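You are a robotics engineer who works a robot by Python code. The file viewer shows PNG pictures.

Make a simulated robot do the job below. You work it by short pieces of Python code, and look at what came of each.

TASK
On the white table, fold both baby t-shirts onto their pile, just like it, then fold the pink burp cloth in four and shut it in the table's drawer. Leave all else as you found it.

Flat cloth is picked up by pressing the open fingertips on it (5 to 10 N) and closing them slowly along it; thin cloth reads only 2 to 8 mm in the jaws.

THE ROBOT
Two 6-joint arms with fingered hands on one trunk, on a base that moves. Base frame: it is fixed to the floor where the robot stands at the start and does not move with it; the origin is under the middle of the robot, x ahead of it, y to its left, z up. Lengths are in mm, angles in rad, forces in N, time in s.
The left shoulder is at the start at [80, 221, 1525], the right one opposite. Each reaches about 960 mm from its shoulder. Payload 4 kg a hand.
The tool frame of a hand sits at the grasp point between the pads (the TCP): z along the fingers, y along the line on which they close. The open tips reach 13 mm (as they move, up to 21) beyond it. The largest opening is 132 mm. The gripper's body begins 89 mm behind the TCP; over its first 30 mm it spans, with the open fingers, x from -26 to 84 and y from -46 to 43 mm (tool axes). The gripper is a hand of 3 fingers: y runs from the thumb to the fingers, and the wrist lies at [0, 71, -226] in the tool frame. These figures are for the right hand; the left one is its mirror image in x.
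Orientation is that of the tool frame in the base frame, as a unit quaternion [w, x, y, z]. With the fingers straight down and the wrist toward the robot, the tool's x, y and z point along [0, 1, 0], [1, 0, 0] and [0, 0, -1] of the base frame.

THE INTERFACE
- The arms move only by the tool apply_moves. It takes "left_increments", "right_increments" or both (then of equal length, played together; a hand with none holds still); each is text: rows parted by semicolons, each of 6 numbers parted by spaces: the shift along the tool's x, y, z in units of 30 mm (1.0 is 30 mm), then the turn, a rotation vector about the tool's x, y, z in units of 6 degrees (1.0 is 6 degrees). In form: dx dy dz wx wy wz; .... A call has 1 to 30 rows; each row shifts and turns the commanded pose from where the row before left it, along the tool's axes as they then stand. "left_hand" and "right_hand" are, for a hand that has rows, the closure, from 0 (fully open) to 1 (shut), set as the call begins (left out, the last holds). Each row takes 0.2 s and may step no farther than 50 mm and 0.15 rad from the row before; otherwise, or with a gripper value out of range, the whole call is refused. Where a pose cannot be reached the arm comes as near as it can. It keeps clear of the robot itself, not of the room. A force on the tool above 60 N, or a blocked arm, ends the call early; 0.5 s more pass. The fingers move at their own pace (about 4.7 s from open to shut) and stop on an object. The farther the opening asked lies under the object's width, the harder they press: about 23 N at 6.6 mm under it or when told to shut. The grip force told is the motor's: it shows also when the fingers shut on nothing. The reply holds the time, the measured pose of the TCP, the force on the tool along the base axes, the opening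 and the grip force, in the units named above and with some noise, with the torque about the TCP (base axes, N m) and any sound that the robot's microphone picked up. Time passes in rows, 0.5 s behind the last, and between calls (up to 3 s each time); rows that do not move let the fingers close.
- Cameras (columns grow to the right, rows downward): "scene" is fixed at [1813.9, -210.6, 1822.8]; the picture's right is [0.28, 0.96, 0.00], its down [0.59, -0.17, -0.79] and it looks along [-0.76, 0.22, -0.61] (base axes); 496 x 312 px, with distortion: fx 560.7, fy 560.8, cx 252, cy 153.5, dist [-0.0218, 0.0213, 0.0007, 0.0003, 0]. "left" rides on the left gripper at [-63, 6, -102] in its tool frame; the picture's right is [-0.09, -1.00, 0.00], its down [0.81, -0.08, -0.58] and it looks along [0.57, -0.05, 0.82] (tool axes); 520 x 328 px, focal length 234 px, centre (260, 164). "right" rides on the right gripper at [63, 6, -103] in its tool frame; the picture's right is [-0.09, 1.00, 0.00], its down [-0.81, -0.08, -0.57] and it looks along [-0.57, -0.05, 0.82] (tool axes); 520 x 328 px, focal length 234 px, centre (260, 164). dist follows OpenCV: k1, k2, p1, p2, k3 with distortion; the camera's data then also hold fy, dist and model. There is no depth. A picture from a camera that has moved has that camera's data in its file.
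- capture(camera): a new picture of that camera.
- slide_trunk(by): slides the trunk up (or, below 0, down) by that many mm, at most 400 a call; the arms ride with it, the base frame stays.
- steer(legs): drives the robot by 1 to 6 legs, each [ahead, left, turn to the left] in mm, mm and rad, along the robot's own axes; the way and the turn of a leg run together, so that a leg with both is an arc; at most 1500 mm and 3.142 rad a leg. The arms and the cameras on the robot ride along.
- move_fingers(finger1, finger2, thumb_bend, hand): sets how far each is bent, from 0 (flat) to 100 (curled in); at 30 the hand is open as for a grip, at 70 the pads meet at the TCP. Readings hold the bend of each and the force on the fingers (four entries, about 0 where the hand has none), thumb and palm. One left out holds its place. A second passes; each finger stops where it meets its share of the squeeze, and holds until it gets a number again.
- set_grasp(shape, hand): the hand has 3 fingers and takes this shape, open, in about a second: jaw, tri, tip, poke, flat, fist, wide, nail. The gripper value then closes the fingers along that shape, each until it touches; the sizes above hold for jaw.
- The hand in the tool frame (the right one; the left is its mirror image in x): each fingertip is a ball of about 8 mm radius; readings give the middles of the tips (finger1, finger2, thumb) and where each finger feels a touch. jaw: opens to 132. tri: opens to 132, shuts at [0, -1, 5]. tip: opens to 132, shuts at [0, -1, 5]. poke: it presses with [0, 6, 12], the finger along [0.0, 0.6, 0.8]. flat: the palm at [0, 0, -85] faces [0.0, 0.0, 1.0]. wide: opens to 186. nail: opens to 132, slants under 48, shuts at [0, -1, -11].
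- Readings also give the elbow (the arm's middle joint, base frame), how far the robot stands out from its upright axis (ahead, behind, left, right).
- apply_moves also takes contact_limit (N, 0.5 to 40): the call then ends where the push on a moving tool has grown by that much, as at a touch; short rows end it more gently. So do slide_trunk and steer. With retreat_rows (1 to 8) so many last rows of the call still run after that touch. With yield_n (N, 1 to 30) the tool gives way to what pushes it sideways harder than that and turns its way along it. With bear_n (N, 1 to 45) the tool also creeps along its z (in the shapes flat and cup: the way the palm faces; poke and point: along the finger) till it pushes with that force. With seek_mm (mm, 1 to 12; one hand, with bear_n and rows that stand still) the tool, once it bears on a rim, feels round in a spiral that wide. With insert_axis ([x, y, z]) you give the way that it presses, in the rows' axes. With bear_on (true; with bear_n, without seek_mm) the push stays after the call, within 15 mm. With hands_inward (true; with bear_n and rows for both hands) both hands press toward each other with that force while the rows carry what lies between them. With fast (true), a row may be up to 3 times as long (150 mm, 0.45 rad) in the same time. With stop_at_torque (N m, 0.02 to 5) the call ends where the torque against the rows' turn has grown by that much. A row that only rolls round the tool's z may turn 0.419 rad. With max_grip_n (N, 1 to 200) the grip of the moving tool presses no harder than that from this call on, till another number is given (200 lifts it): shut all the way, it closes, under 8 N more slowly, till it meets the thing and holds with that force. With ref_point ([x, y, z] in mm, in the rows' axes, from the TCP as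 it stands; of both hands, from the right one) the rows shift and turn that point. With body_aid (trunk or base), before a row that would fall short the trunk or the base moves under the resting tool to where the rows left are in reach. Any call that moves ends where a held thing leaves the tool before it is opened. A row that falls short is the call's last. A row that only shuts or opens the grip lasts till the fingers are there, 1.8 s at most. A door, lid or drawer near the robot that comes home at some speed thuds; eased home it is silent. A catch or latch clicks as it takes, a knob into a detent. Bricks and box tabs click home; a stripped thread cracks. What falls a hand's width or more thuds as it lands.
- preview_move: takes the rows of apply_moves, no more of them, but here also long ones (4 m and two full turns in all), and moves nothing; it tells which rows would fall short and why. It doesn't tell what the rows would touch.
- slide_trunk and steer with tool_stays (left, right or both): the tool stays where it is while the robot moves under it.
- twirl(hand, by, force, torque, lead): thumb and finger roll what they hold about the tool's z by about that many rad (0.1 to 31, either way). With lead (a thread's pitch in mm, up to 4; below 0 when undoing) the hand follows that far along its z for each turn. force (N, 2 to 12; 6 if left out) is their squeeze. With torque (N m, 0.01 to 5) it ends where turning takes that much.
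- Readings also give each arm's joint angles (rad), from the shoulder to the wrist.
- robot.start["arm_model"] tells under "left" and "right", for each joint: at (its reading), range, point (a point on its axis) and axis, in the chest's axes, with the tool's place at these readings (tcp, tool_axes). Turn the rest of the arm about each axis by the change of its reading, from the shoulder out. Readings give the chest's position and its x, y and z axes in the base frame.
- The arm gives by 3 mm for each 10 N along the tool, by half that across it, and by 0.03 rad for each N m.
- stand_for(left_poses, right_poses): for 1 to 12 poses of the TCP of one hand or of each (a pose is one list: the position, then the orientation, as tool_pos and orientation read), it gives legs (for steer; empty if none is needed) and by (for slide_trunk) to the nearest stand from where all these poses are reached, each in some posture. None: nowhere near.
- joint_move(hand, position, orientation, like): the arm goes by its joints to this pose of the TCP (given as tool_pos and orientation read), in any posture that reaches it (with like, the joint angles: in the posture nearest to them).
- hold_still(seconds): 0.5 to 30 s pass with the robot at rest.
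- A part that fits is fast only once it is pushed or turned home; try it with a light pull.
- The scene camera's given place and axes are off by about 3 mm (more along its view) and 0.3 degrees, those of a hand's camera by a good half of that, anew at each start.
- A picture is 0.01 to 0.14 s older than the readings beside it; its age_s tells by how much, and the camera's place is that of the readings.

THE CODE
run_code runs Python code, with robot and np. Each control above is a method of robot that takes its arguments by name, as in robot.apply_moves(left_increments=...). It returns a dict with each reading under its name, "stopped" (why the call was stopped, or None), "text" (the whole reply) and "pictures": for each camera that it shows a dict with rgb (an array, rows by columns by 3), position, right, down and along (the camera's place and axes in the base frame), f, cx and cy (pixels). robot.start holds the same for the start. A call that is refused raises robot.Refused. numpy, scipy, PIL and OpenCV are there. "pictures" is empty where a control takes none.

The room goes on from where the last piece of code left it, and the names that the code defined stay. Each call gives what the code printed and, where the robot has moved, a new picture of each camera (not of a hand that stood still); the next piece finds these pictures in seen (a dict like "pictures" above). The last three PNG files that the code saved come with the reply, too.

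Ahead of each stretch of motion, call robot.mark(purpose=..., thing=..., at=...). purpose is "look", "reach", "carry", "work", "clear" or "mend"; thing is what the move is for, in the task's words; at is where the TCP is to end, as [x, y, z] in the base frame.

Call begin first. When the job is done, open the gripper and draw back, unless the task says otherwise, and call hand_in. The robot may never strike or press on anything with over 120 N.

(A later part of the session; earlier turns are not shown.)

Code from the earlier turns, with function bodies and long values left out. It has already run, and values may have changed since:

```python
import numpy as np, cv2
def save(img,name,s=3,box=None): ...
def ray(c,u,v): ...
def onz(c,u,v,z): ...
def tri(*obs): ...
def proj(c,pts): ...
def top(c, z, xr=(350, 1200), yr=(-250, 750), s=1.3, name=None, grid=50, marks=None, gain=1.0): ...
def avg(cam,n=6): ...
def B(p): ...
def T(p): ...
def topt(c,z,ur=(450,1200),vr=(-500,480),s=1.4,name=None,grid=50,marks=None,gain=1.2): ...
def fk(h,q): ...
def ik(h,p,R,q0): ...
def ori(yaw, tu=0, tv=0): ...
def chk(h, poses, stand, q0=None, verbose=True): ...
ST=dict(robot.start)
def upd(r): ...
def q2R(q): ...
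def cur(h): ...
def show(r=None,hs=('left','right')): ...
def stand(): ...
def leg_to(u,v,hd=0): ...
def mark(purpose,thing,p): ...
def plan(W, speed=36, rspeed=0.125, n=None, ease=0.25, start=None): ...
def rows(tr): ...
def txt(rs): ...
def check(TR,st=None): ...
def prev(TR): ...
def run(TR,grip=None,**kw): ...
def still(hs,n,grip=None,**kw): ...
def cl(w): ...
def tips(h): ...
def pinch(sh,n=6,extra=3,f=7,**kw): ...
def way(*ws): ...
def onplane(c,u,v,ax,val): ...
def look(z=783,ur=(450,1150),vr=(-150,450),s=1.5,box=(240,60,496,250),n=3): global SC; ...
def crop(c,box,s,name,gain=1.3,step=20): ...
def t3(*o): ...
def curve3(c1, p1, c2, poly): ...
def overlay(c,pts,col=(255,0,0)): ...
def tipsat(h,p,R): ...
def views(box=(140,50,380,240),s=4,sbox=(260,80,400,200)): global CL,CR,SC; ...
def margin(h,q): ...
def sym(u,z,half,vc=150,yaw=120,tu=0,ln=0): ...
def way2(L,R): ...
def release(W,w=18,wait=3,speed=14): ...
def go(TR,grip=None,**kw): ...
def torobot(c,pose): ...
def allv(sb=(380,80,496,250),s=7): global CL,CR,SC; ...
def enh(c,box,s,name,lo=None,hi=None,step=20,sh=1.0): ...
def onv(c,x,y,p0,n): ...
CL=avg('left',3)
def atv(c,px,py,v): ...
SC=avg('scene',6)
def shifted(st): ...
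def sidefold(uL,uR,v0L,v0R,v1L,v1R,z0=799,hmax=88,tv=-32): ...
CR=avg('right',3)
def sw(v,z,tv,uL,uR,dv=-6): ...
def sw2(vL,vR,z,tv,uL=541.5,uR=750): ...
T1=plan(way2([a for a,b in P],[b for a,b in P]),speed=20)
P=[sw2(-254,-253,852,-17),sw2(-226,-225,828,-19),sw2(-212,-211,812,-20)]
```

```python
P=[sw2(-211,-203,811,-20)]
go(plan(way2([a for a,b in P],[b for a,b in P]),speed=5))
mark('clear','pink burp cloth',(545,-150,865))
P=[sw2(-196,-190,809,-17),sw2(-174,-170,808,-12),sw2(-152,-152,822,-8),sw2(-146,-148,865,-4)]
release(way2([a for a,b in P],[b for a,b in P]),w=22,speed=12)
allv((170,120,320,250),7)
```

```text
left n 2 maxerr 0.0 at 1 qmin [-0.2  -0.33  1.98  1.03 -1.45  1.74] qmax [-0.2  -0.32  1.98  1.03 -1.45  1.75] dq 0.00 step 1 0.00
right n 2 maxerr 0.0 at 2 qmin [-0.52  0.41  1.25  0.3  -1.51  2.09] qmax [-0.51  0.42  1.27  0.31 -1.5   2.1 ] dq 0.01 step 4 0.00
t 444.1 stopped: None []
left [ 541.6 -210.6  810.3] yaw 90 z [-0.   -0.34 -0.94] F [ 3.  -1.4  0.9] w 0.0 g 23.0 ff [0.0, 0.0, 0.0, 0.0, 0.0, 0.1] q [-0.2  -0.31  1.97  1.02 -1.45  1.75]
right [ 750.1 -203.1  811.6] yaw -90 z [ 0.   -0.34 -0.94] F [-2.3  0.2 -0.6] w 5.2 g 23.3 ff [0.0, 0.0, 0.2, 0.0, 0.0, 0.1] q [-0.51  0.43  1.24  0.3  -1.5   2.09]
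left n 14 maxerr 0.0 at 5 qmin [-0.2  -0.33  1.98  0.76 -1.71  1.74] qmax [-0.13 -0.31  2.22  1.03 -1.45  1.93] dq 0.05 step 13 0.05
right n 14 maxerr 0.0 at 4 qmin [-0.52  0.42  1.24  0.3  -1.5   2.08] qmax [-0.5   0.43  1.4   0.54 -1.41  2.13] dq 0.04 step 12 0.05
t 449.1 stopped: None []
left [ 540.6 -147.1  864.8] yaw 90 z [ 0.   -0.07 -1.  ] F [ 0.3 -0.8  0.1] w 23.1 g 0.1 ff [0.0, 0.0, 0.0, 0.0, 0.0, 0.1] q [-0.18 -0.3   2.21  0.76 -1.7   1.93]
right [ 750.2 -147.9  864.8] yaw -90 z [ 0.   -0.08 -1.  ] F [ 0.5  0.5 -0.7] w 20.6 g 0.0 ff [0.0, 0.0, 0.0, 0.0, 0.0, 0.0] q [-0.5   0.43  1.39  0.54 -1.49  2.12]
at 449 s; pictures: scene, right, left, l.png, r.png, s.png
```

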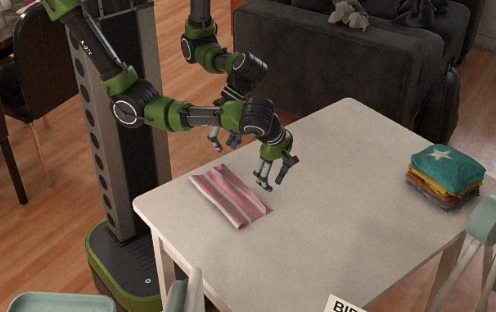

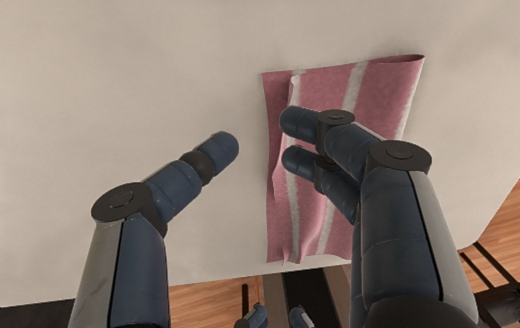

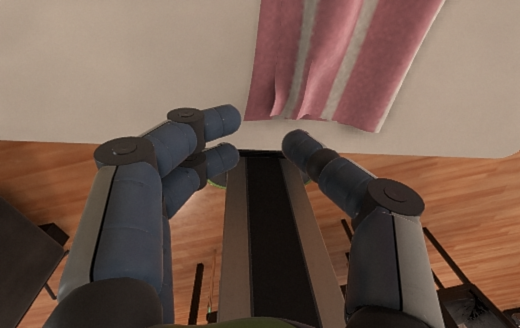

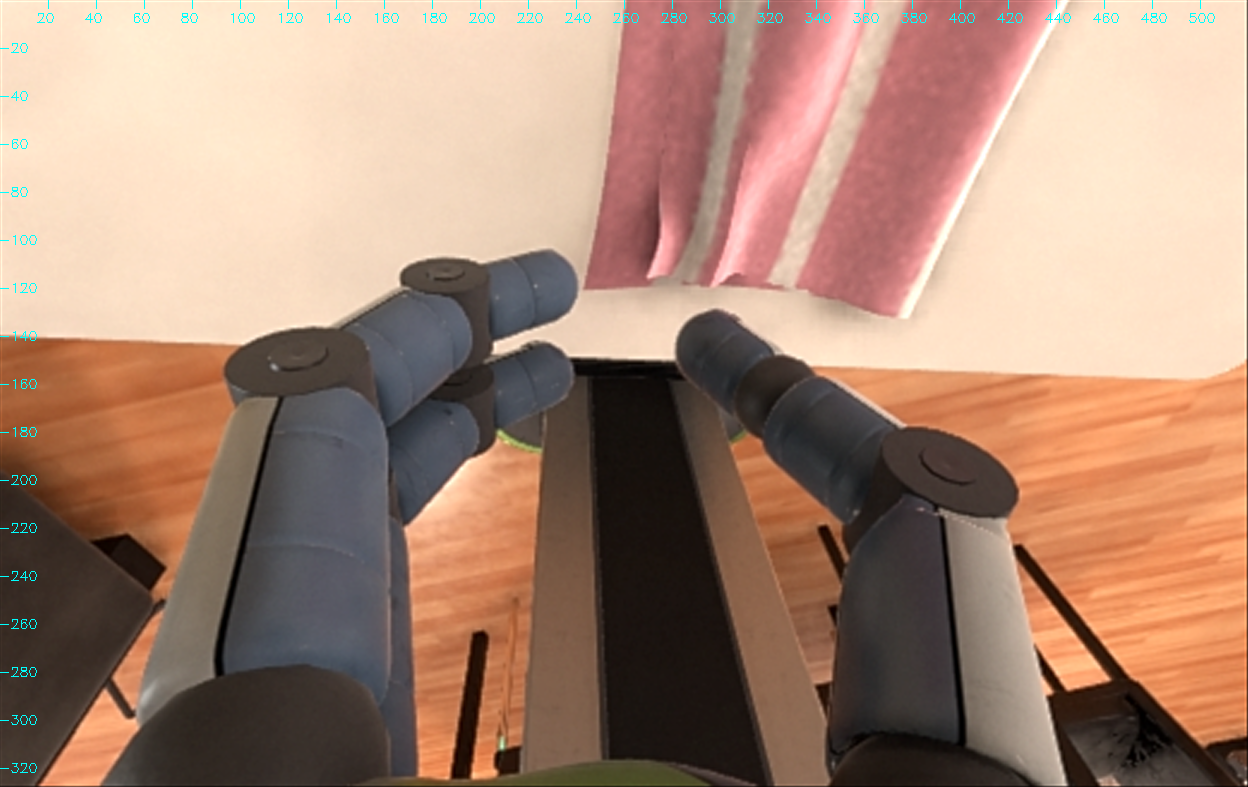

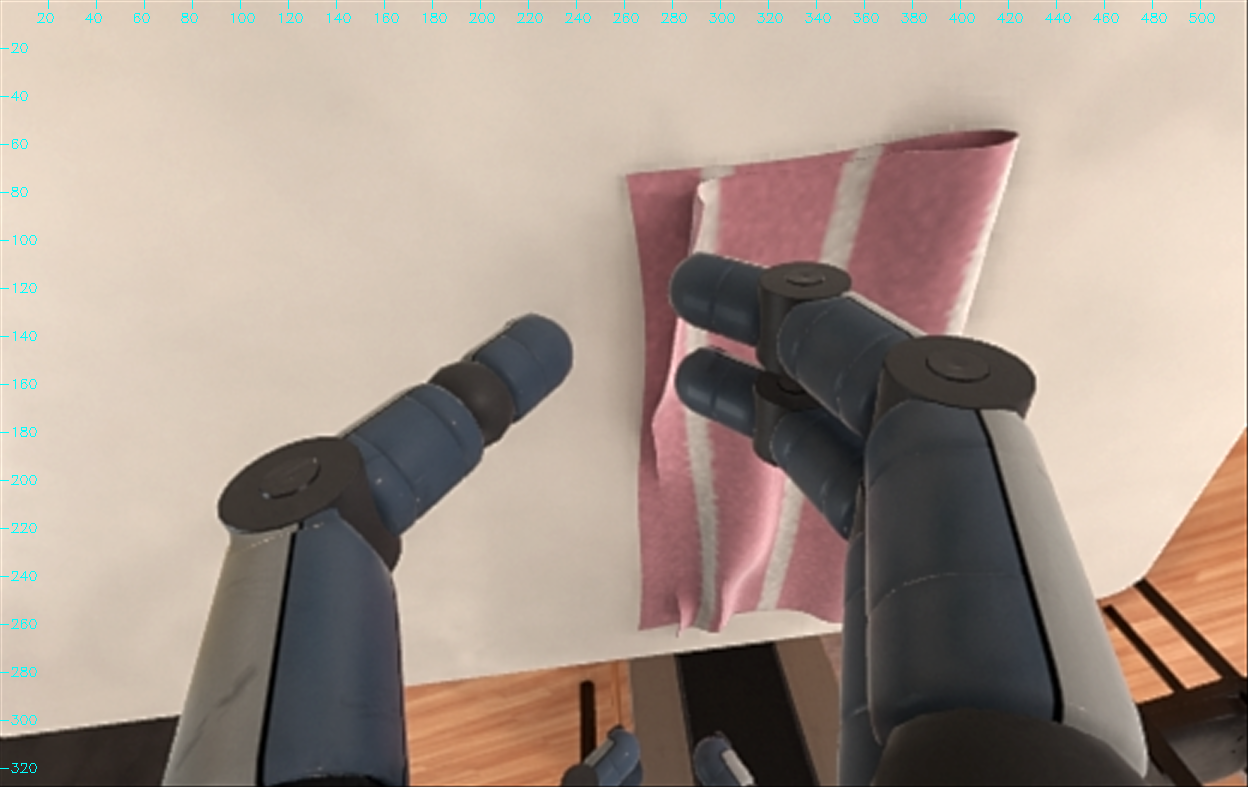

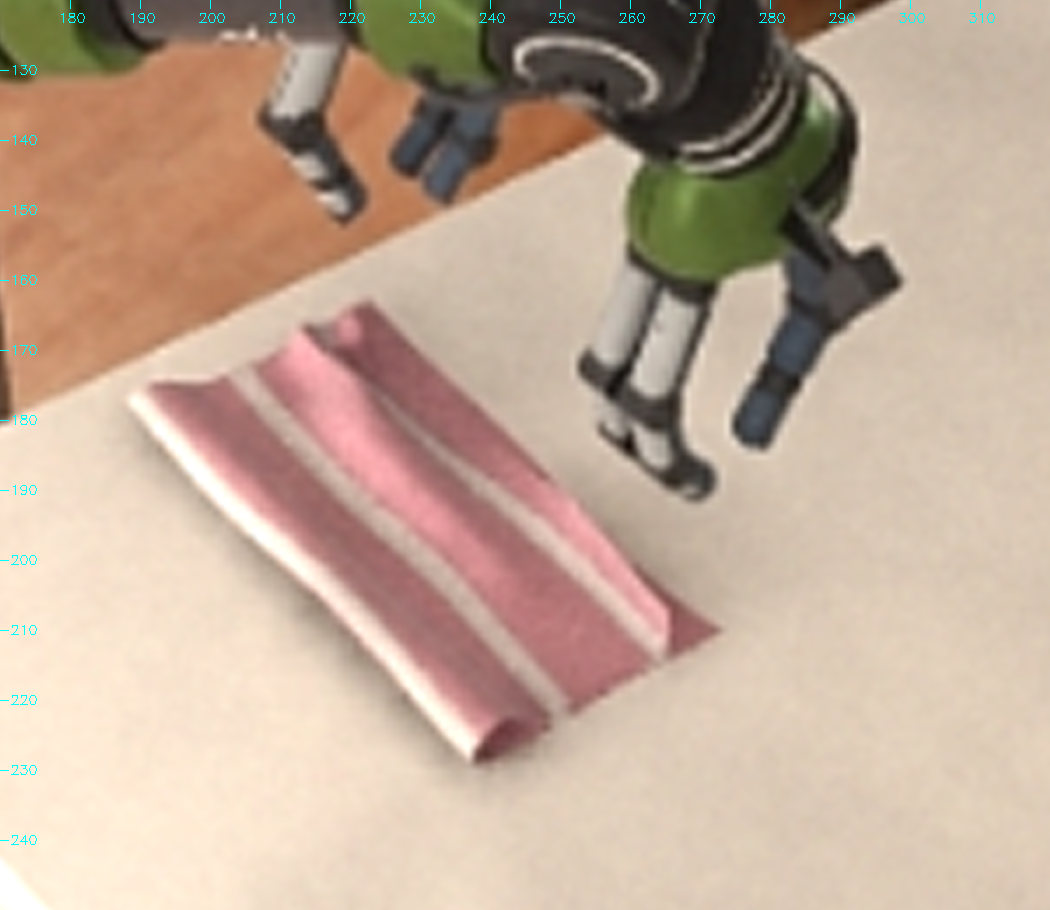

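```python
print('far-left lower',t3((CR,261,73),(SC,273,210)))
print('flap tip',t3((CR,290,80),(SC,265.5,207)),'flap base',t3((CR,297,75),(SC,264.5,214)))
print('fold far',t3((CR,424,56),(SC,237.5,228)))
print('near-left lower',t3((CL,243,121),(CR,266,262)),'top corner',t3((CL,269,116),(CR,282,265)))
print('fold near',t3((CL,377,132),(SC,188.5,177)))
def fold2(vc0,vc1,half,y0,y1,l0,l1):
    prof=[(752,800,-2,0),(745,822,0,0.05),(722,848,5,0.2),(684,868,10,0.4),(645,868,15,0.6),(610,846,18,0.8),(590,822,20,0.95),(582,812,20,1)]
    return way(*[sym(u,z,half,vc=vc0+(vc1-vc0)*f,yaw=y0+(y1-y0)*f,tu=tu,ln=l0+(l1-l0)*f) for u,z,tu,f in prof])
Wa=way2([([620,-150,885],ori(110,0)),([720,-180,870],ori(140,0)),([752,-192,830],ori(150,-2))],[([770,-215,890],ori(-112,0)),([765,-262,870],ori(-140,0)),([752,-268,830],ori(-150,-2))])
Ta=plan(Wa)
for st in [None,(140,-225,1375,0),(90,-225,1375,0)]:
  for y1,l1 in [(150,3),(142,10)]:
    print(st,y1,l1)
    Tb=plan(fold2(-230,-216,38,150,y1,3,l1),speed=22,start={h:Ta[h][-1] for h in Ta})
    check({h:Ta[h]+Tb[h][1:] for h in Ta},st)
print([ (j['range']) for j in robot.start['arm_model']['left']['joints']] if 'joints' in robot.start['arm_model']['left'] else robot.start['arm_model']['left'])
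```

```text
far-left lower (array([ 767., -157.,  780.]), [0.1, 0.1])
flap tip (array([ 762., -177.,  798.]), [2.3, 2.3]) flap base (array([ 763., -184.,  780.]), [0.9, 0.9])
fold far (array([ 767., -278.,  789.]), [0.1, 0.1])
near-left lower (array([ 515., -141.,  778.]), [0.3, 0.3]) top corner (array([ 528., -162.,  793.]), [0.0, 0.0])
fold near (array([ 516., -262.,  787.]), [0.4, 0.4])
None 150 3
left n 26 maxerr 17.1 at 26 qmin [-0.5  -0.51  1.6   0.03 -1.7   1.93] qmax [-0.17  0.15  2.22  0.77 -0.57  3.  ] dq 0.12 step 25 0.12
right n 26 maxerr 35.2 at 26 qmin [-0.56 -0.45  1.4   0.05 -1.49  2.13] qmax [-0.33  0.42  2.13  0.53 -0.59  3.  ] dq 0.11 step 23 0.12
None 142 10
left n 26 maxerr 0.0 at 11 qmin [-0.46 -0.53  1.6   0.15 -1.7   1.93] qmax [-0.17  0.15  2.22  0.77 -0.51  2.94] dq 0.12 step 25 0.12
right n 26 maxerr 6.4 at 26 qmin [-0.6  -0.47  1.4   0.06 -1.49  2.13] qmax [-0.33  0.42  2.14  0.53 -0.51  3.  ] dq 0.11 step 23 0.12
(140, -225, 1375, 0) 150 3
left n 26 maxerr 9.3 at 26 qmin [-0.47 -0.34  1.36  0.01 -1.71  1.95] qmax [-0.17  0.32  2.07  0.77 -0.63  3.  ] dq 0.12 step 25 0.12
right n 26 maxerr 16.5 at 26 qmin [-0.5  -0.31  1.14  0.02 -1.44  2.02] qmax [-0.27  0.57  2.02  0.56 -0.63  3.  ] dq 0.12 step 23 0.12
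(140, -225, 1375, 0) 142 10
left n 26 maxerr 0.0 at 6 qmin [-0.39 -0.36  1.36  0.16 -1.71  1.95] qmax [-0.17  0.32  2.07  0.77 -0.59  2.91] dq 0.12 step 25 0.12
right n 26 maxerr 0.0 at 6 qmin [-0.46 -0.34  1.14  0.17 -1.44  2.02] qmax [-0.27  0.57  2.02  0.56 -0.58  2.89] dq 0.12 step 23 0.12
(90, -225, 1375, 0) 150 3
left n 26 maxerr 0.5 at 26 qmin [-0.43 -0.22  1.14 -0.   -1.72  1.93] qmax [-0.15  0.46  1.93  0.77 -0.65  3.  ] dq 0.14 step 25 0.12
right n 26 maxerr 7.3 at 26 qmin [-0.46 -0.19  0.84  0.   -1.36  1.92] qmax [-0.25  0.75  1.9   0.58 -0.65  3.  ] dq 0.14 step 23 0.12
(90, -225, 1375, 0) 142 10
left n 26 maxerr 0.0 at 23 qmin [-0.32 -0.23  1.14  0.19 -1.72  1.93] qmax [-0.15  0.46  1.93  0.77 -0.64  2.86] dq 0.14 step 25 0.12
right n 26 maxerr 0.0 at 22 qmin [-0.4  -0.21  0.84  0.2  -1.36  1.92] qmax [-0.25  0.75  1.9   0.58 -0.62  2.85] dq 0.14 step 23 0.12
{'at': [0.18902, 0.75555, 0.0, 0.46147, -0.12811, -1.90101, -0.18727], 'range': [[-1.8675, 1.8675], [-1.15192, 2.16421], [0.0, 0.0], [0.03491, 2.56563], [-2.86234, 2.86234], [-2.00713, 2.00713], [-3.00197, 3.00197]], 'point': [[74.3, 219.8, 104.2], [74.6, 219.9, 0.5], [150.7, 234.4, -81.1], [355.2, 273.5, -245.4], [443.4, 290.4, -318.5], [657.9, 331.5, -398.3], [613.3, 331.5, -452.2]], 'axis': [[-0.0035, -0.0006, 1.0], [0.1879, -0.9822, 0.0001], [0.0, 0.0, 0.0], [0.1879, -0.9822, 0.0001], [-0.9226, -0.1765, 0.343], [0.1433, -0.9824, -0.12], [0.6379, -0.001, 0.7701]], 'slides': [False, False, False, False, False, False, False], 'tcp': [588.7, 331.7, -624.4], 'tool_axes': [[0.0001, 1.0, 0.0012], [1.0, -0.0001, 0.0063], [0.0063, 0.0012, -1.0]]}
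at 449 s; pictures: none, as the robot has not moved
```

```python
mark('reach','pink burp cloth',(751,-196,795))
Wa=way2([([610,-152,880],ori(108,0)),([705,-186,868],ori(138,0)),([750,-202,826],ori(150,-1,-2))],[([768,-215,885],ori(-112,0)),([762,-270,868],ori(-138,0)),([750,-279,826],ori(-150,-1,2))])
Ta=plan(Wa,speed=30); prev(Ta)
print(np.round(sym(750,826,38,vc=-240,yaw=150,tu=0,ln=10)[0][1][:,2],2) if isinstance(sym(750,826,38),tuple) else sym(750,826,38,vc=-240,yaw=150,tu=0,ln=10))
```

```text
every row is in reach
left fingertips at the last pose, as now bent (base frame): [[753.0, 115.0, 821.0], [749.0, 91.0, 822.0], [791.0, 98.0, 822.0]]
right fingertips at the last pose, as now bent (base frame): [[797.0, 6.0, 819.0], [778.0, 21.0, 821.0], [812.0, 45.0, 822.0]]
{'left': ((750, -202, 826), array([[-0.5       , -0.8660254 ,  0.        ],
       [-0.85286853,  0.49240388, -0.17364818],
       [ 0.15038373, -0.08682409, -0.98480775]])), 'right': ((750, -278, 826), array([[ 0.5       , -0.8660254 ,  0.        ],
       [-0.85286853, -0.49240388,  0.17364818],
       [-0.15038373, -0.08682409, -0.98480775]]))}
at 449 s; pictures: scene
```

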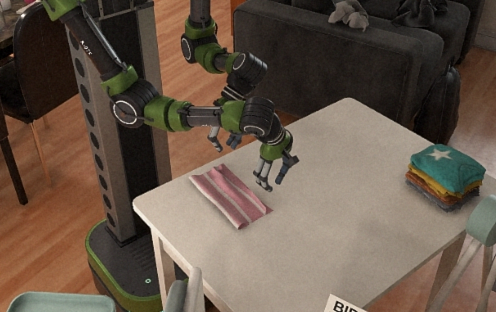

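```python
go(Ta,grip=cl(27))
print(np.round(tips('left'),1),np.round(tips('right'),1))
allv((170,120,320,250),7)
```

```text
left n 12 maxerr 0.0 at 12 qmin [-0.34 -0.31  1.67  0.17 -1.7   1.93] qmax [-0.17  0.13  2.22  0.77 -1.12  2.95] dq 0.12 step 24 0.12
right n 12 maxerr 0.0 at 12 qmin [-0.51  0.13  1.4   0.17 -1.49  2.13] qmax [-0.32  0.42  1.72  0.53 -1.13  2.94] dq 0.09 step 21 0.12
t 452.3 stopped: None []
left [ 750.  -202.1  826. ] yaw 150 z [-0.01 -0.03 -1.  ] F [-0.4 -0.7  0.2] w 27.3 g 0.1 ff [0.0, 0.1, 0.1, 0.0, 0.0, 0.0] q [-0.34  0.15  1.66  0.16 -1.12  2.95]
right [ 749.5 -279.7  825.3] yaw -150 z [-0.02  0.04 -1.  ] F [-0.4 -0.1  0.7] w 25.2 g 0.1 ff [0.1, 0.0, 0.0, 0.0, 0.0, 0.1] q [-0.31  0.13  1.67  0.18 -1.12  2.93]
[[ 737.9 -181.5  820.9]
 [ 725.7 -201.2  821.8]
 [ 768.8 -213.1  821.6]] [[ 736.9 -300.2  818.2]
 [ 725.5 -279.3  820.9]
 [ 769.1 -268.1  821.9]]
at 452 s; pictures: scene, right, left, l.png, r.png, s.png
```

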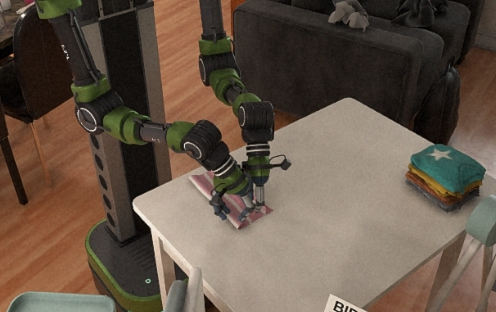

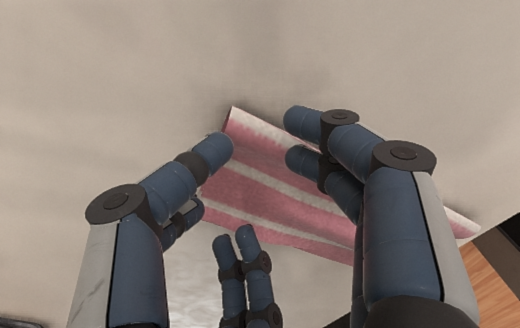

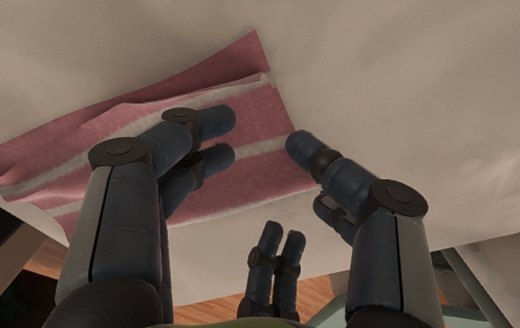

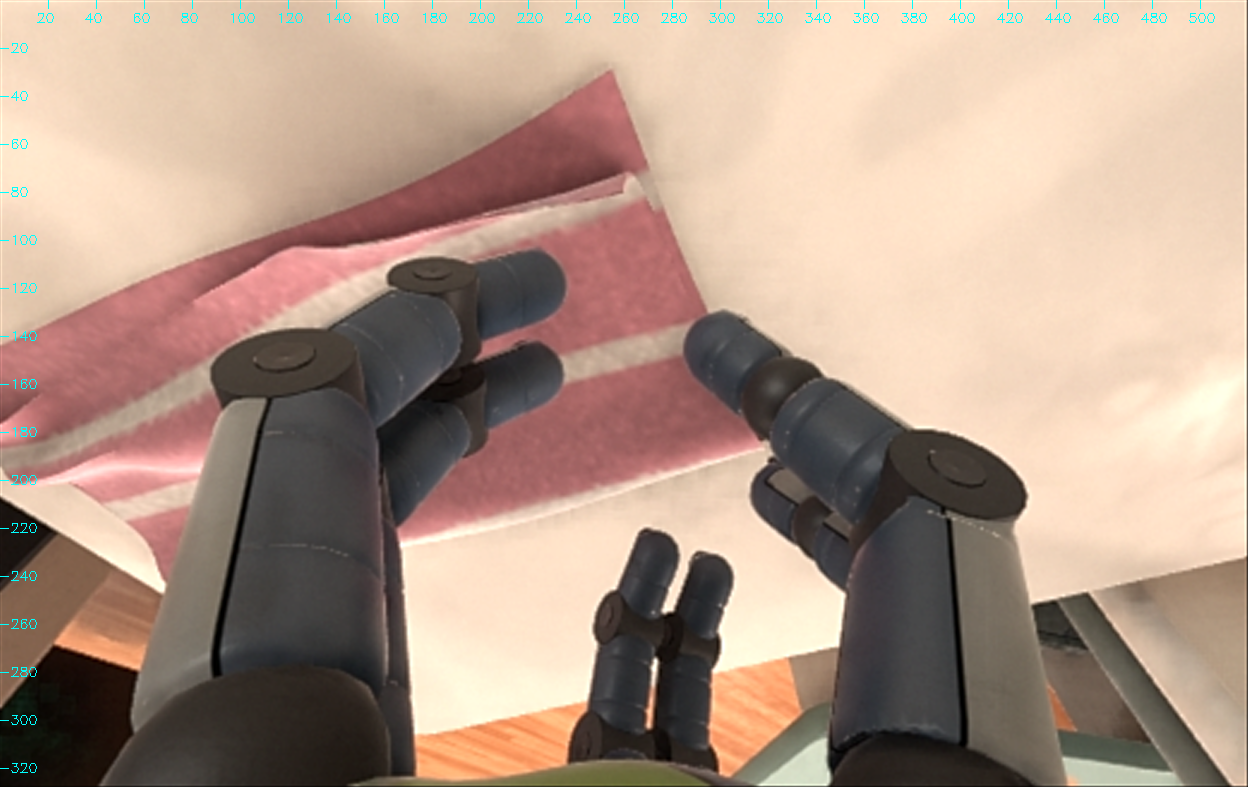

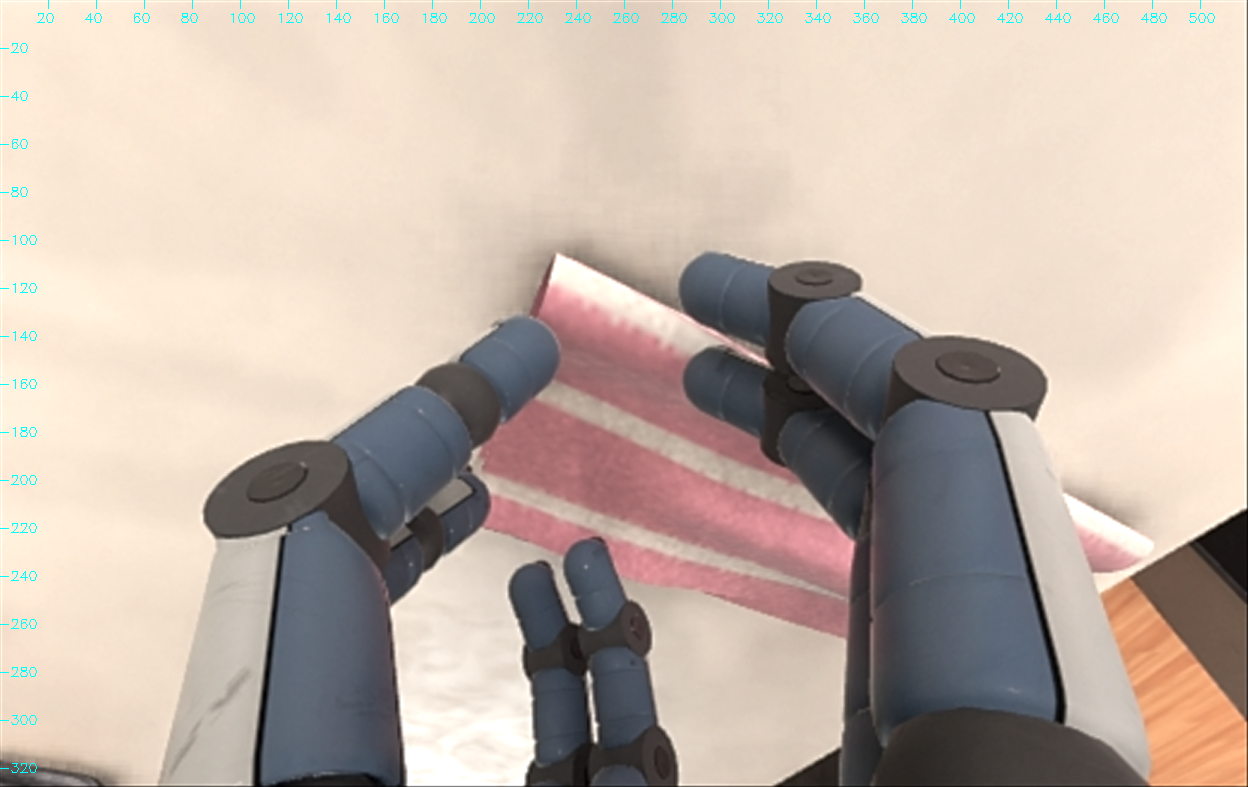

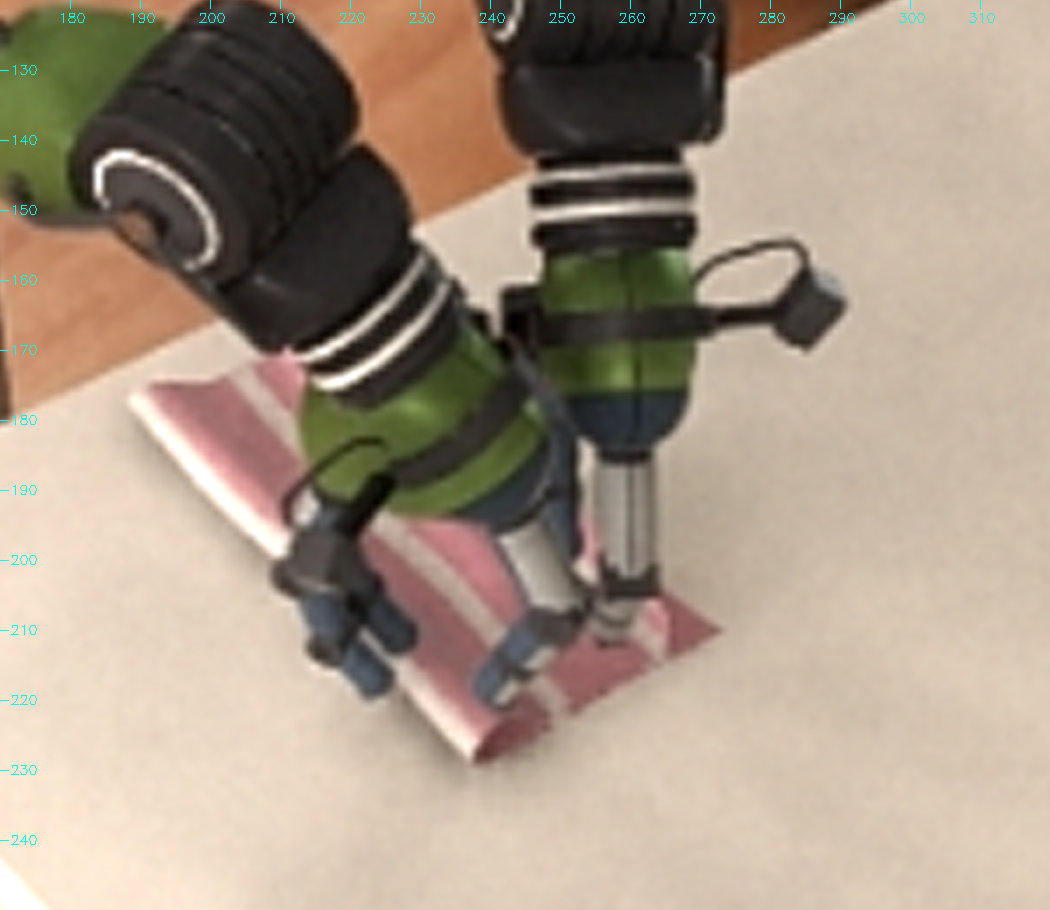

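```python
W=way2([([750.5,-199.5,810],ori(150,-1.5,-1)),([750.5,-193,798],ori(150,-1.5,0))],[([750.5,-274,810],ori(-150,-2,1)),([750.5,-269,798],ori(-150,-2.5,-0.5))])
Tt=plan(W,speed=9); prev(Tt)
go(Tt)
still(['left','right'],3,bear_n=9)
for h in ('left','right'): print(np.round(tips(h),1).tolist(),ST[h+'_touch'])
allv((170,120,320,250),7)
```

```text
every row is in reach
left fingertips at the last pose, as now bent (base frame): [[747.0, 124.0, 794.0], [744.0, 100.0, 794.0], [789.0, 106.0, 794.0]]
right fingertips at the last pose, as now bent (base frame): [[793.0, 15.0, 793.0], [774.0, 29.0, 794.0], [810.0, 57.0, 793.0]]
left n 5 maxerr 0.0 at 4 qmin [-0.34  0.13  1.59  0.15 -1.12  2.93] qmax [-0.34  0.14  1.67  0.16 -1.07  2.95] dq 0.02 step 7 0.01
right n 5 maxerr 0.0 at 3 qmin [-0.36  0.12  1.57  0.12 -1.12  2.94] qmax [-0.32  0.15  1.68  0.18 -1.08  2.97] dq 0.03 step 7 0.01
t 453.8 stopped: None []
left [ 750.3 -193.1  798. ] yaw 150 z [-0.03  0.   -1.  ] F [-0.2 -1.   0.1] w 27.3 g 0.0 ff [0.0, 0.0, 0.0, 0.0, 0.0, 0.0] q [-0.34  0.15  1.58  0.15 -1.07  2.92]
right [ 750.5 -269.2  797.8] yaw -150 z [-0.05 -0.01 -1.  ] F [ 0.3 -0.6  0.5] w 25.2 g 0.1 ff [0.0, 0.0, 0.0, 0.0, 0.0, 0.1] q [-0.36  0.17  1.56  0.12 -1.08  2.96]
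t 455.1 stopped: None []
left [ 750.9 -193.7  795.1] yaw 150 z [-0.02  0.   -1.  ] F [-3.4 -2.  13.4] w 27.3 g 0.0 ff [0.0, 0.0, 0.0, 0.0, 5.6, 0.1] q [-0.34  0.15  1.56  0.15 -1.05  2.92]
right [ 751.4 -269.1  794.9] yaw -150 z [-0.04 -0.01 -1.  ] F [1.1 0.1 9.8] w 26.2 g 0.1 ff [0.1, 0.1, 0.0, 0.0, 9.0, 0.0] q [-0.35  0.17  1.55  0.12 -1.06  2.96]
[[737.4, -172.0, 790.3], [725.4, -193.0, 789.7], [769.0, -203.9, 790.3]] [None, None, [-3.4, -23.7, 14.2]]
[[738.7, -289.9, 789.0], [727.3, -268.9, 791.0], [769.9, -257.7, 790.2]] [None, None, [4.2, -22.9, 14.3]]
at 455 s; pictures: scene, right, left, l.png, r.png, s.png
```

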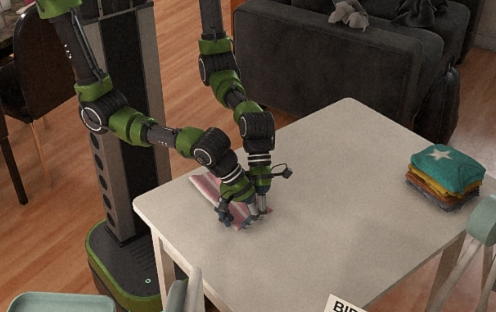

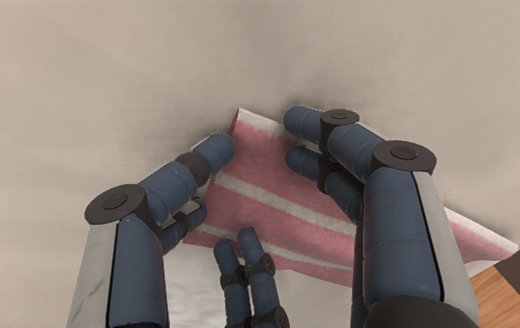

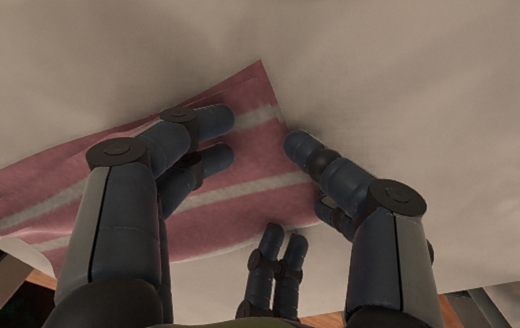

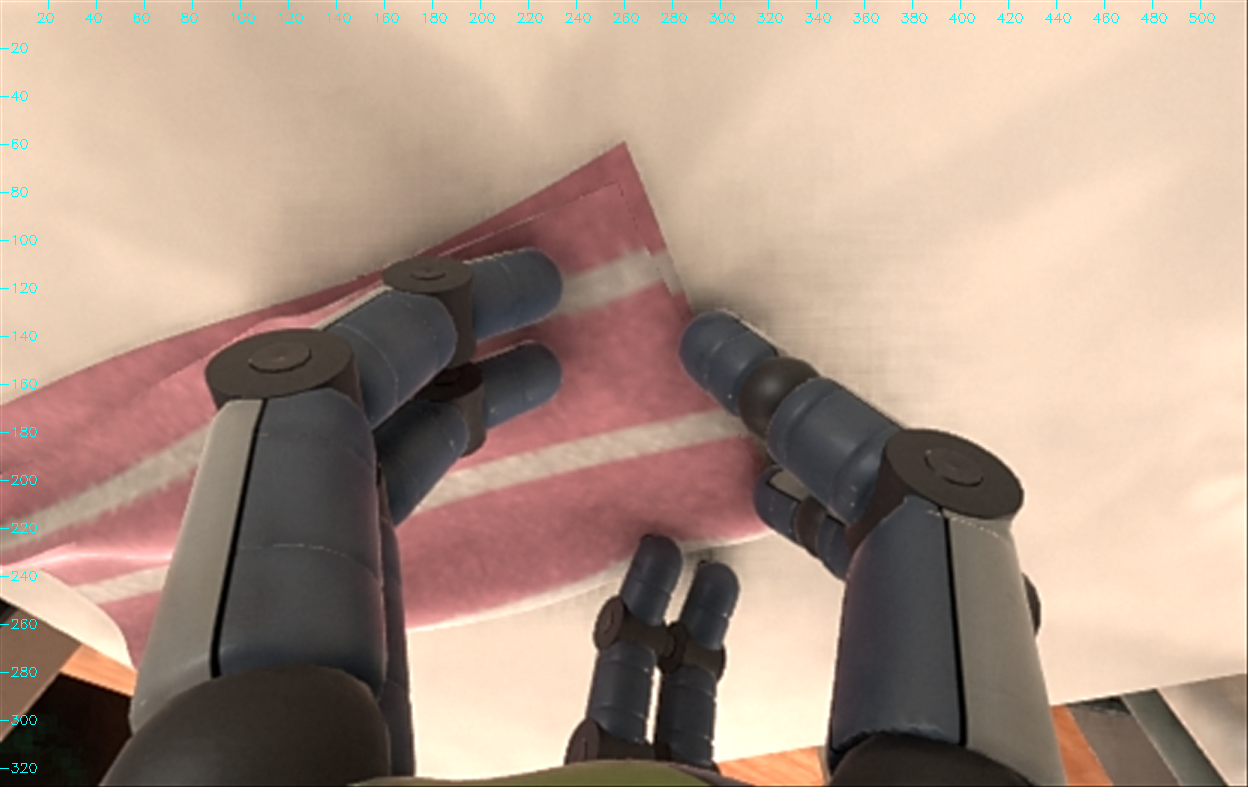

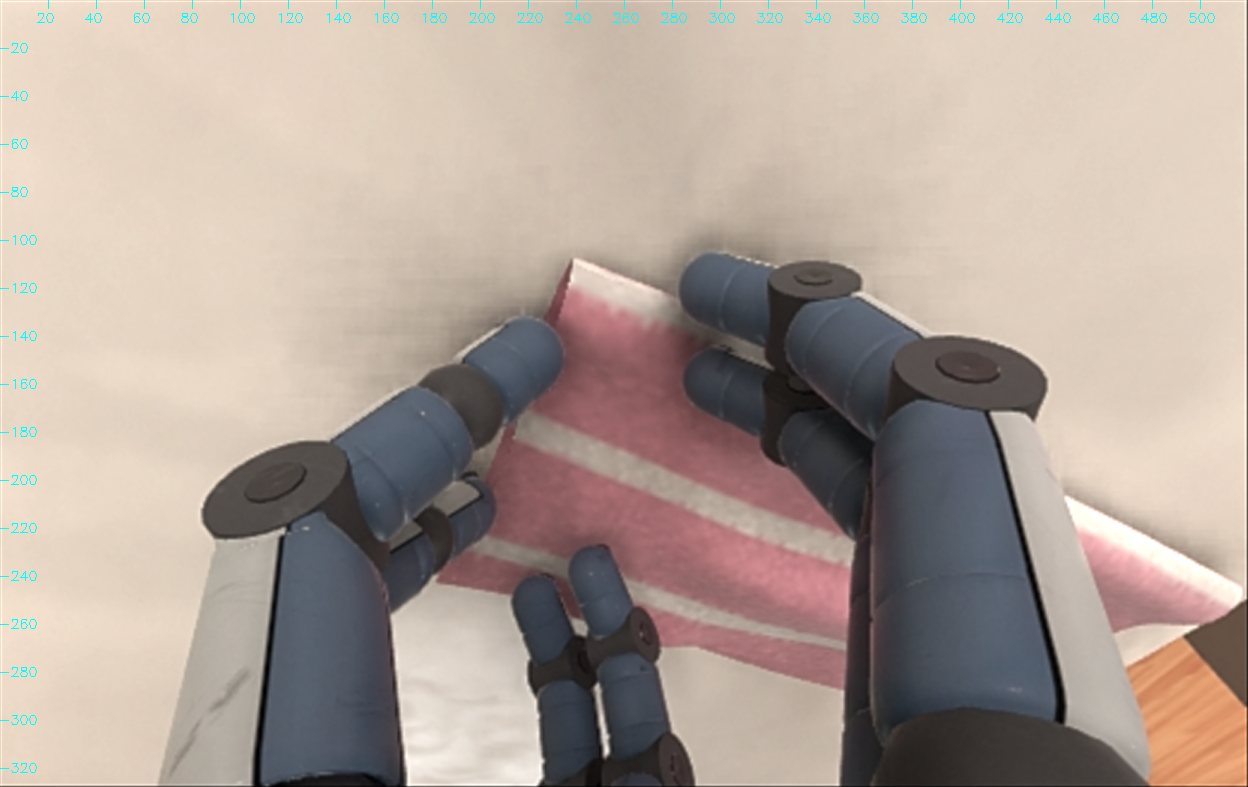

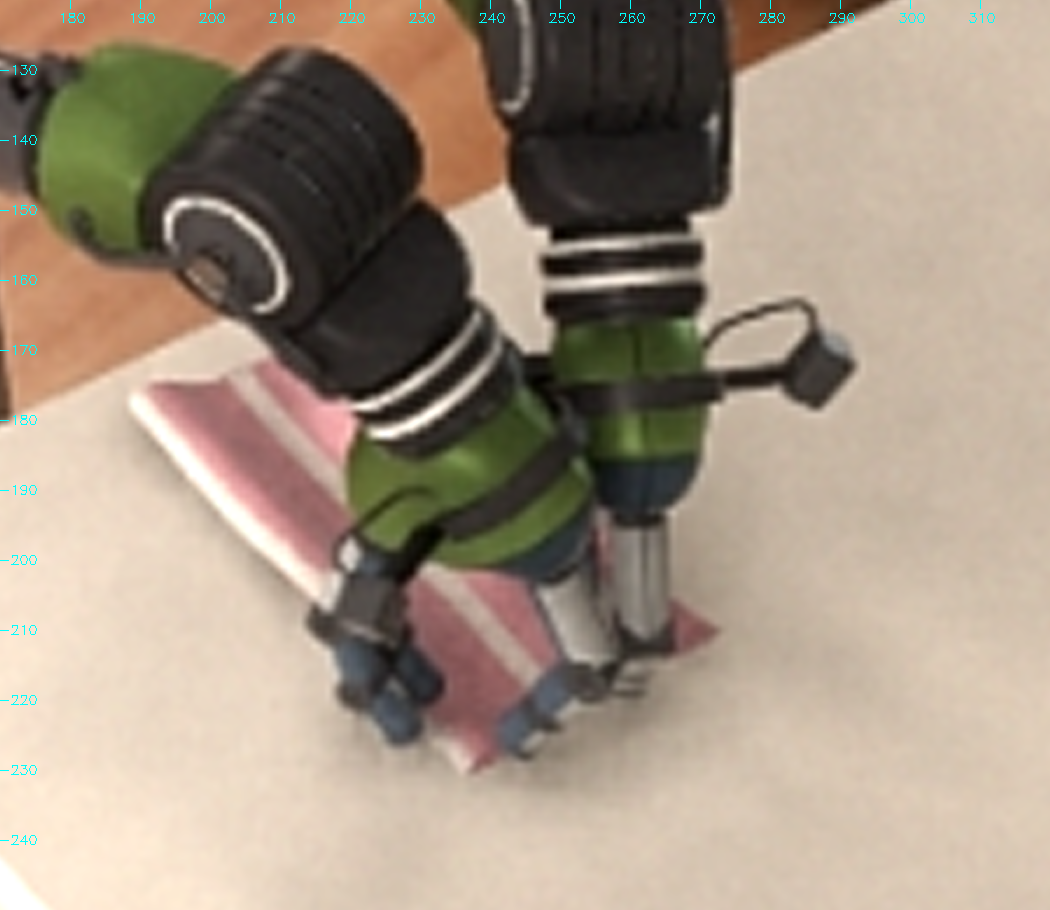

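```python
mark('work','pink burp cloth',(580,-178,812))
TRc={}
for h,sg,R1 in (('left',1,ori(150,-0.3,0)),('right',-1,ori(-150,-0.8,-1.0))):
    p,R=cur(h)
    TRc[h]=[(p,R)]+[(p+np.array([-6*min(1,i/3),1.5*sg*min(1,i/3),-0.8*min(1,i/3)]),R1) for i in range(1,5)]
run(TRc,cl(13))
for h in ('left','right'): print(np.round(tips(h),1).tolist(),ST[h+'_touch'])
CL=avg('left',3);CR=avg('right',3)
crop(CL,(160,40,370,260),4.5,'l.png',2.2);crop(CR,(160,70,370,280),4.5,'r.png',1.6)
```

```text
t 456.6 stopped: None []
left [ 745.1 -192.5  793. ] yaw 150 z [-0.01 -0.   -1.  ] F [ 0.4 -1.6  7.7] w 9.1 g 2.3 ff [0.0, 0.1, 0.1, 0.0, 0.1, 0.1] q [-0.34  0.12  1.59  0.14 -1.03  2.93]
right [ 744.7 -270.5  793.1] yaw -150 z [-0.02 -0.02 -1.  ] F [0.7 0.7 7.7] w 8.8 g 1.8 ff [0.5, 0.1, 0.0, 0.1, 0.0, 0.1] q [-0.36  0.14  1.58  0.11 -1.05  2.96]
[[744.5, -178.5, 791.5], [732.6, -199.4, 790.3], [751.0, -194.7, 791.9]] [None, None, [-3.4, -23.7, 14.2]]
[[743.9, -285.5, 789.5], [731.2, -264.1, 790.7], [752.6, -265.3, 790.8]] [[9.4, 5.8, 12.5], None, None]
at 457 s; pictures: scene, right, left, l.png, r.png
```

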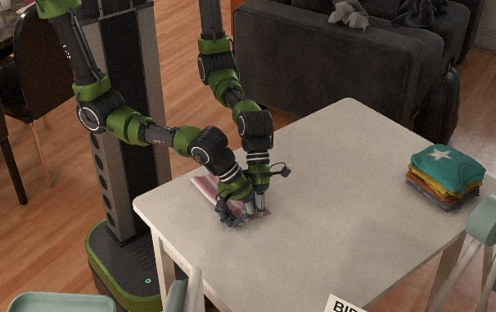

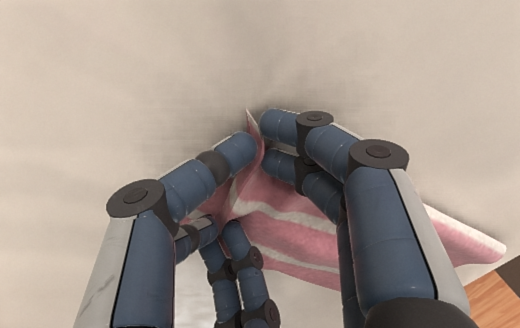

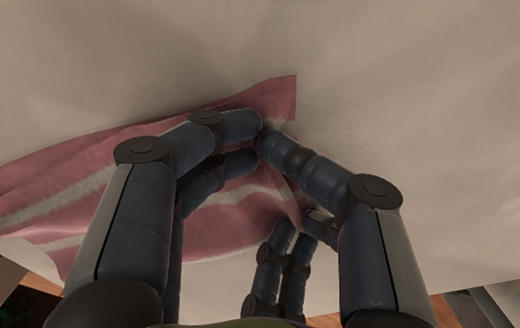

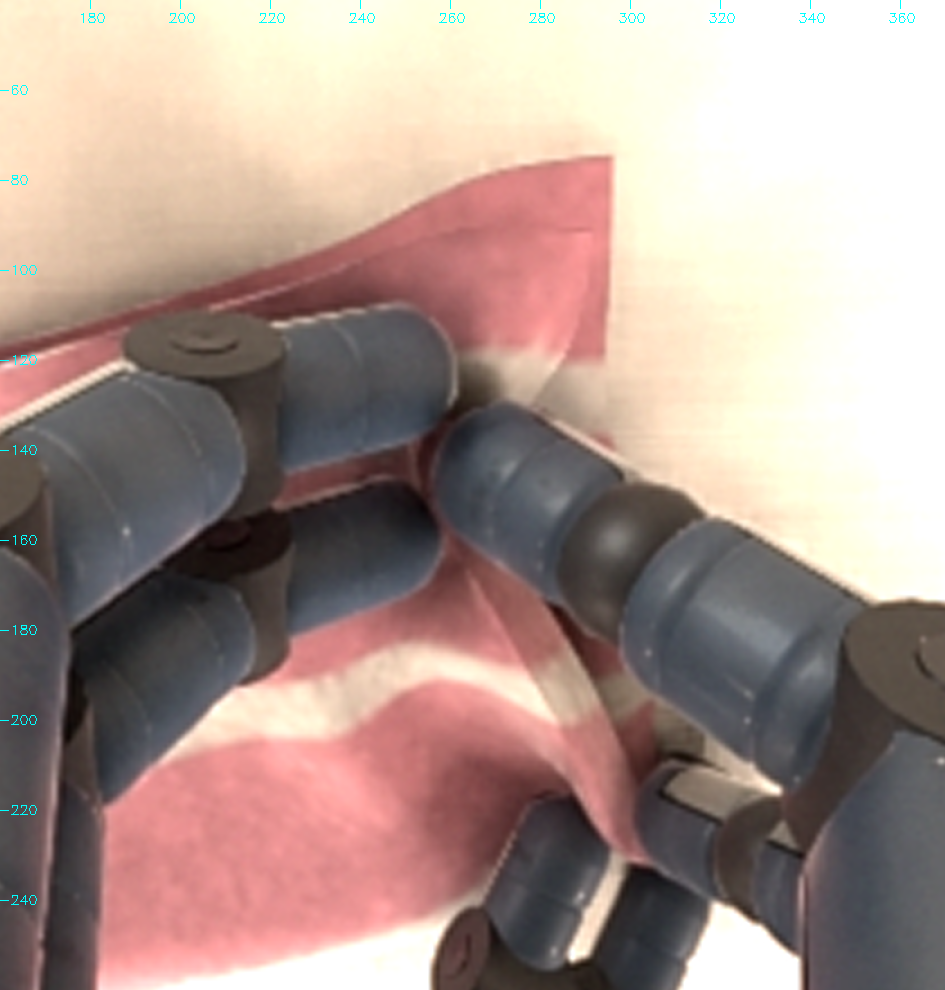

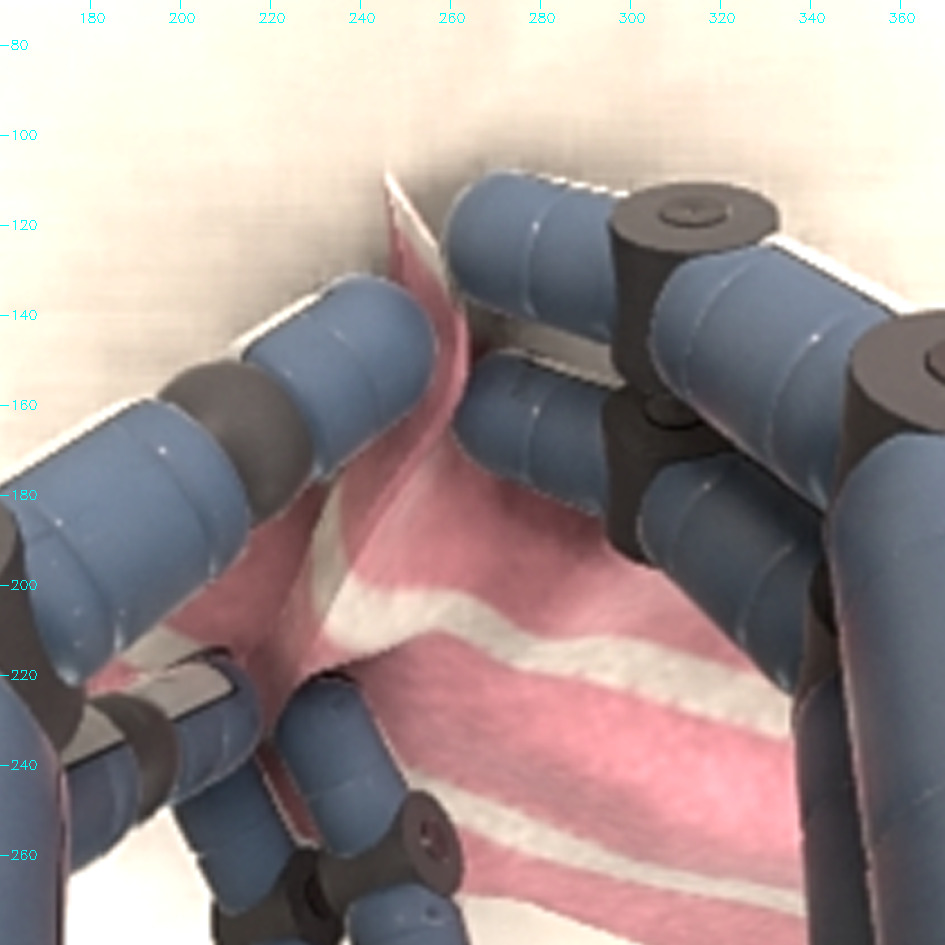

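```python
TRc={}
for h,sg,R1 in (('left',1,ori(150,-3,0)),('right',-1,ori(-150,-3,-1.0))):
    p,R=cur(h)
    TRc[h]=[(p,R)]+[(p+np.array([3*min(1,i/2),0,-1.2*min(1,i/2)]),R1) for i in range(1,5)]
run(TRc,1.0)
pL,_=cur('left');pR,_=cur('right')
go(plan(way2([(pL+[-2,0,14],ori(150,-2,-1)),(pL+[-11,1,36],ori(149,1,-2))],[(pR+[-2,0.5,14],ori(-150,-2,1)),(pR+[-11,2.5,36],ori(-149,1,2))]),speed=11))
allv((170,120,320,250),7)
```

```text
t 458.0 stopped: None []
left [ 747.  -192.6  792.9] yaw 150 z [-0.05 -0.   -1.  ] F [-3.6 -1.9 12.8] w 7.0 g 22.3 ff [0.0, 0.0, 0.0, 0.0, 0.0, 0.1] q [-0.33  0.16  1.56  0.16 -1.07  2.92]
right [ 746.8 -269.8  792.9] yaw -150 z [-0.05 -0.02 -1.  ] F [-1.8  1.6 10.1] w 5.9 g 23.2 ff [0.2, 0.1, 0.1, 0.0, 0.1, 0.0] q [-0.36  0.17  1.54  0.12 -1.08  2.96]
left n 5 maxerr 0.0 at 1 qmin [-0.33  0.07  1.57  0.16 -1.11  2.91] qmax [-0.33  0.14  1.74  0.18 -1.08  2.93] dq 0.05 step 9 0.02
right n 5 maxerr 0.0 at 0 qmin [-0.36  0.08  1.56  0.12 -1.1   2.96] qmax [-0.35  0.15  1.73  0.15 -1.08  2.97] dq 0.04 step 9 0.03
t 459.4 stopped: None []
left [ 735.4 -191.2  822.6] yaw 149 z [ 0.01 -0.03 -1.  ] F [-0.2 -3.1  0.3] w 3.5 g 22.8 ff [0.0, 0.0, 0.0, 0.0, 0.0, 0.0] q [-0.33  0.09  1.72  0.18 -1.1   2.91]
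right [ 736.3 -267.9  824.9] yaw -149 z [ 0.01  0.03 -1.  ] F [0.6 1.8 0.1] w 4.9 g 22.5 ff [0.0, 0.0, 0.0, 0.0, 0.0, 0.0] q [-0.36  0.1   1.71  0.14 -1.1   2.96]
at 460 s; pictures: scene, right, left, l.png, r.png, s.png
```

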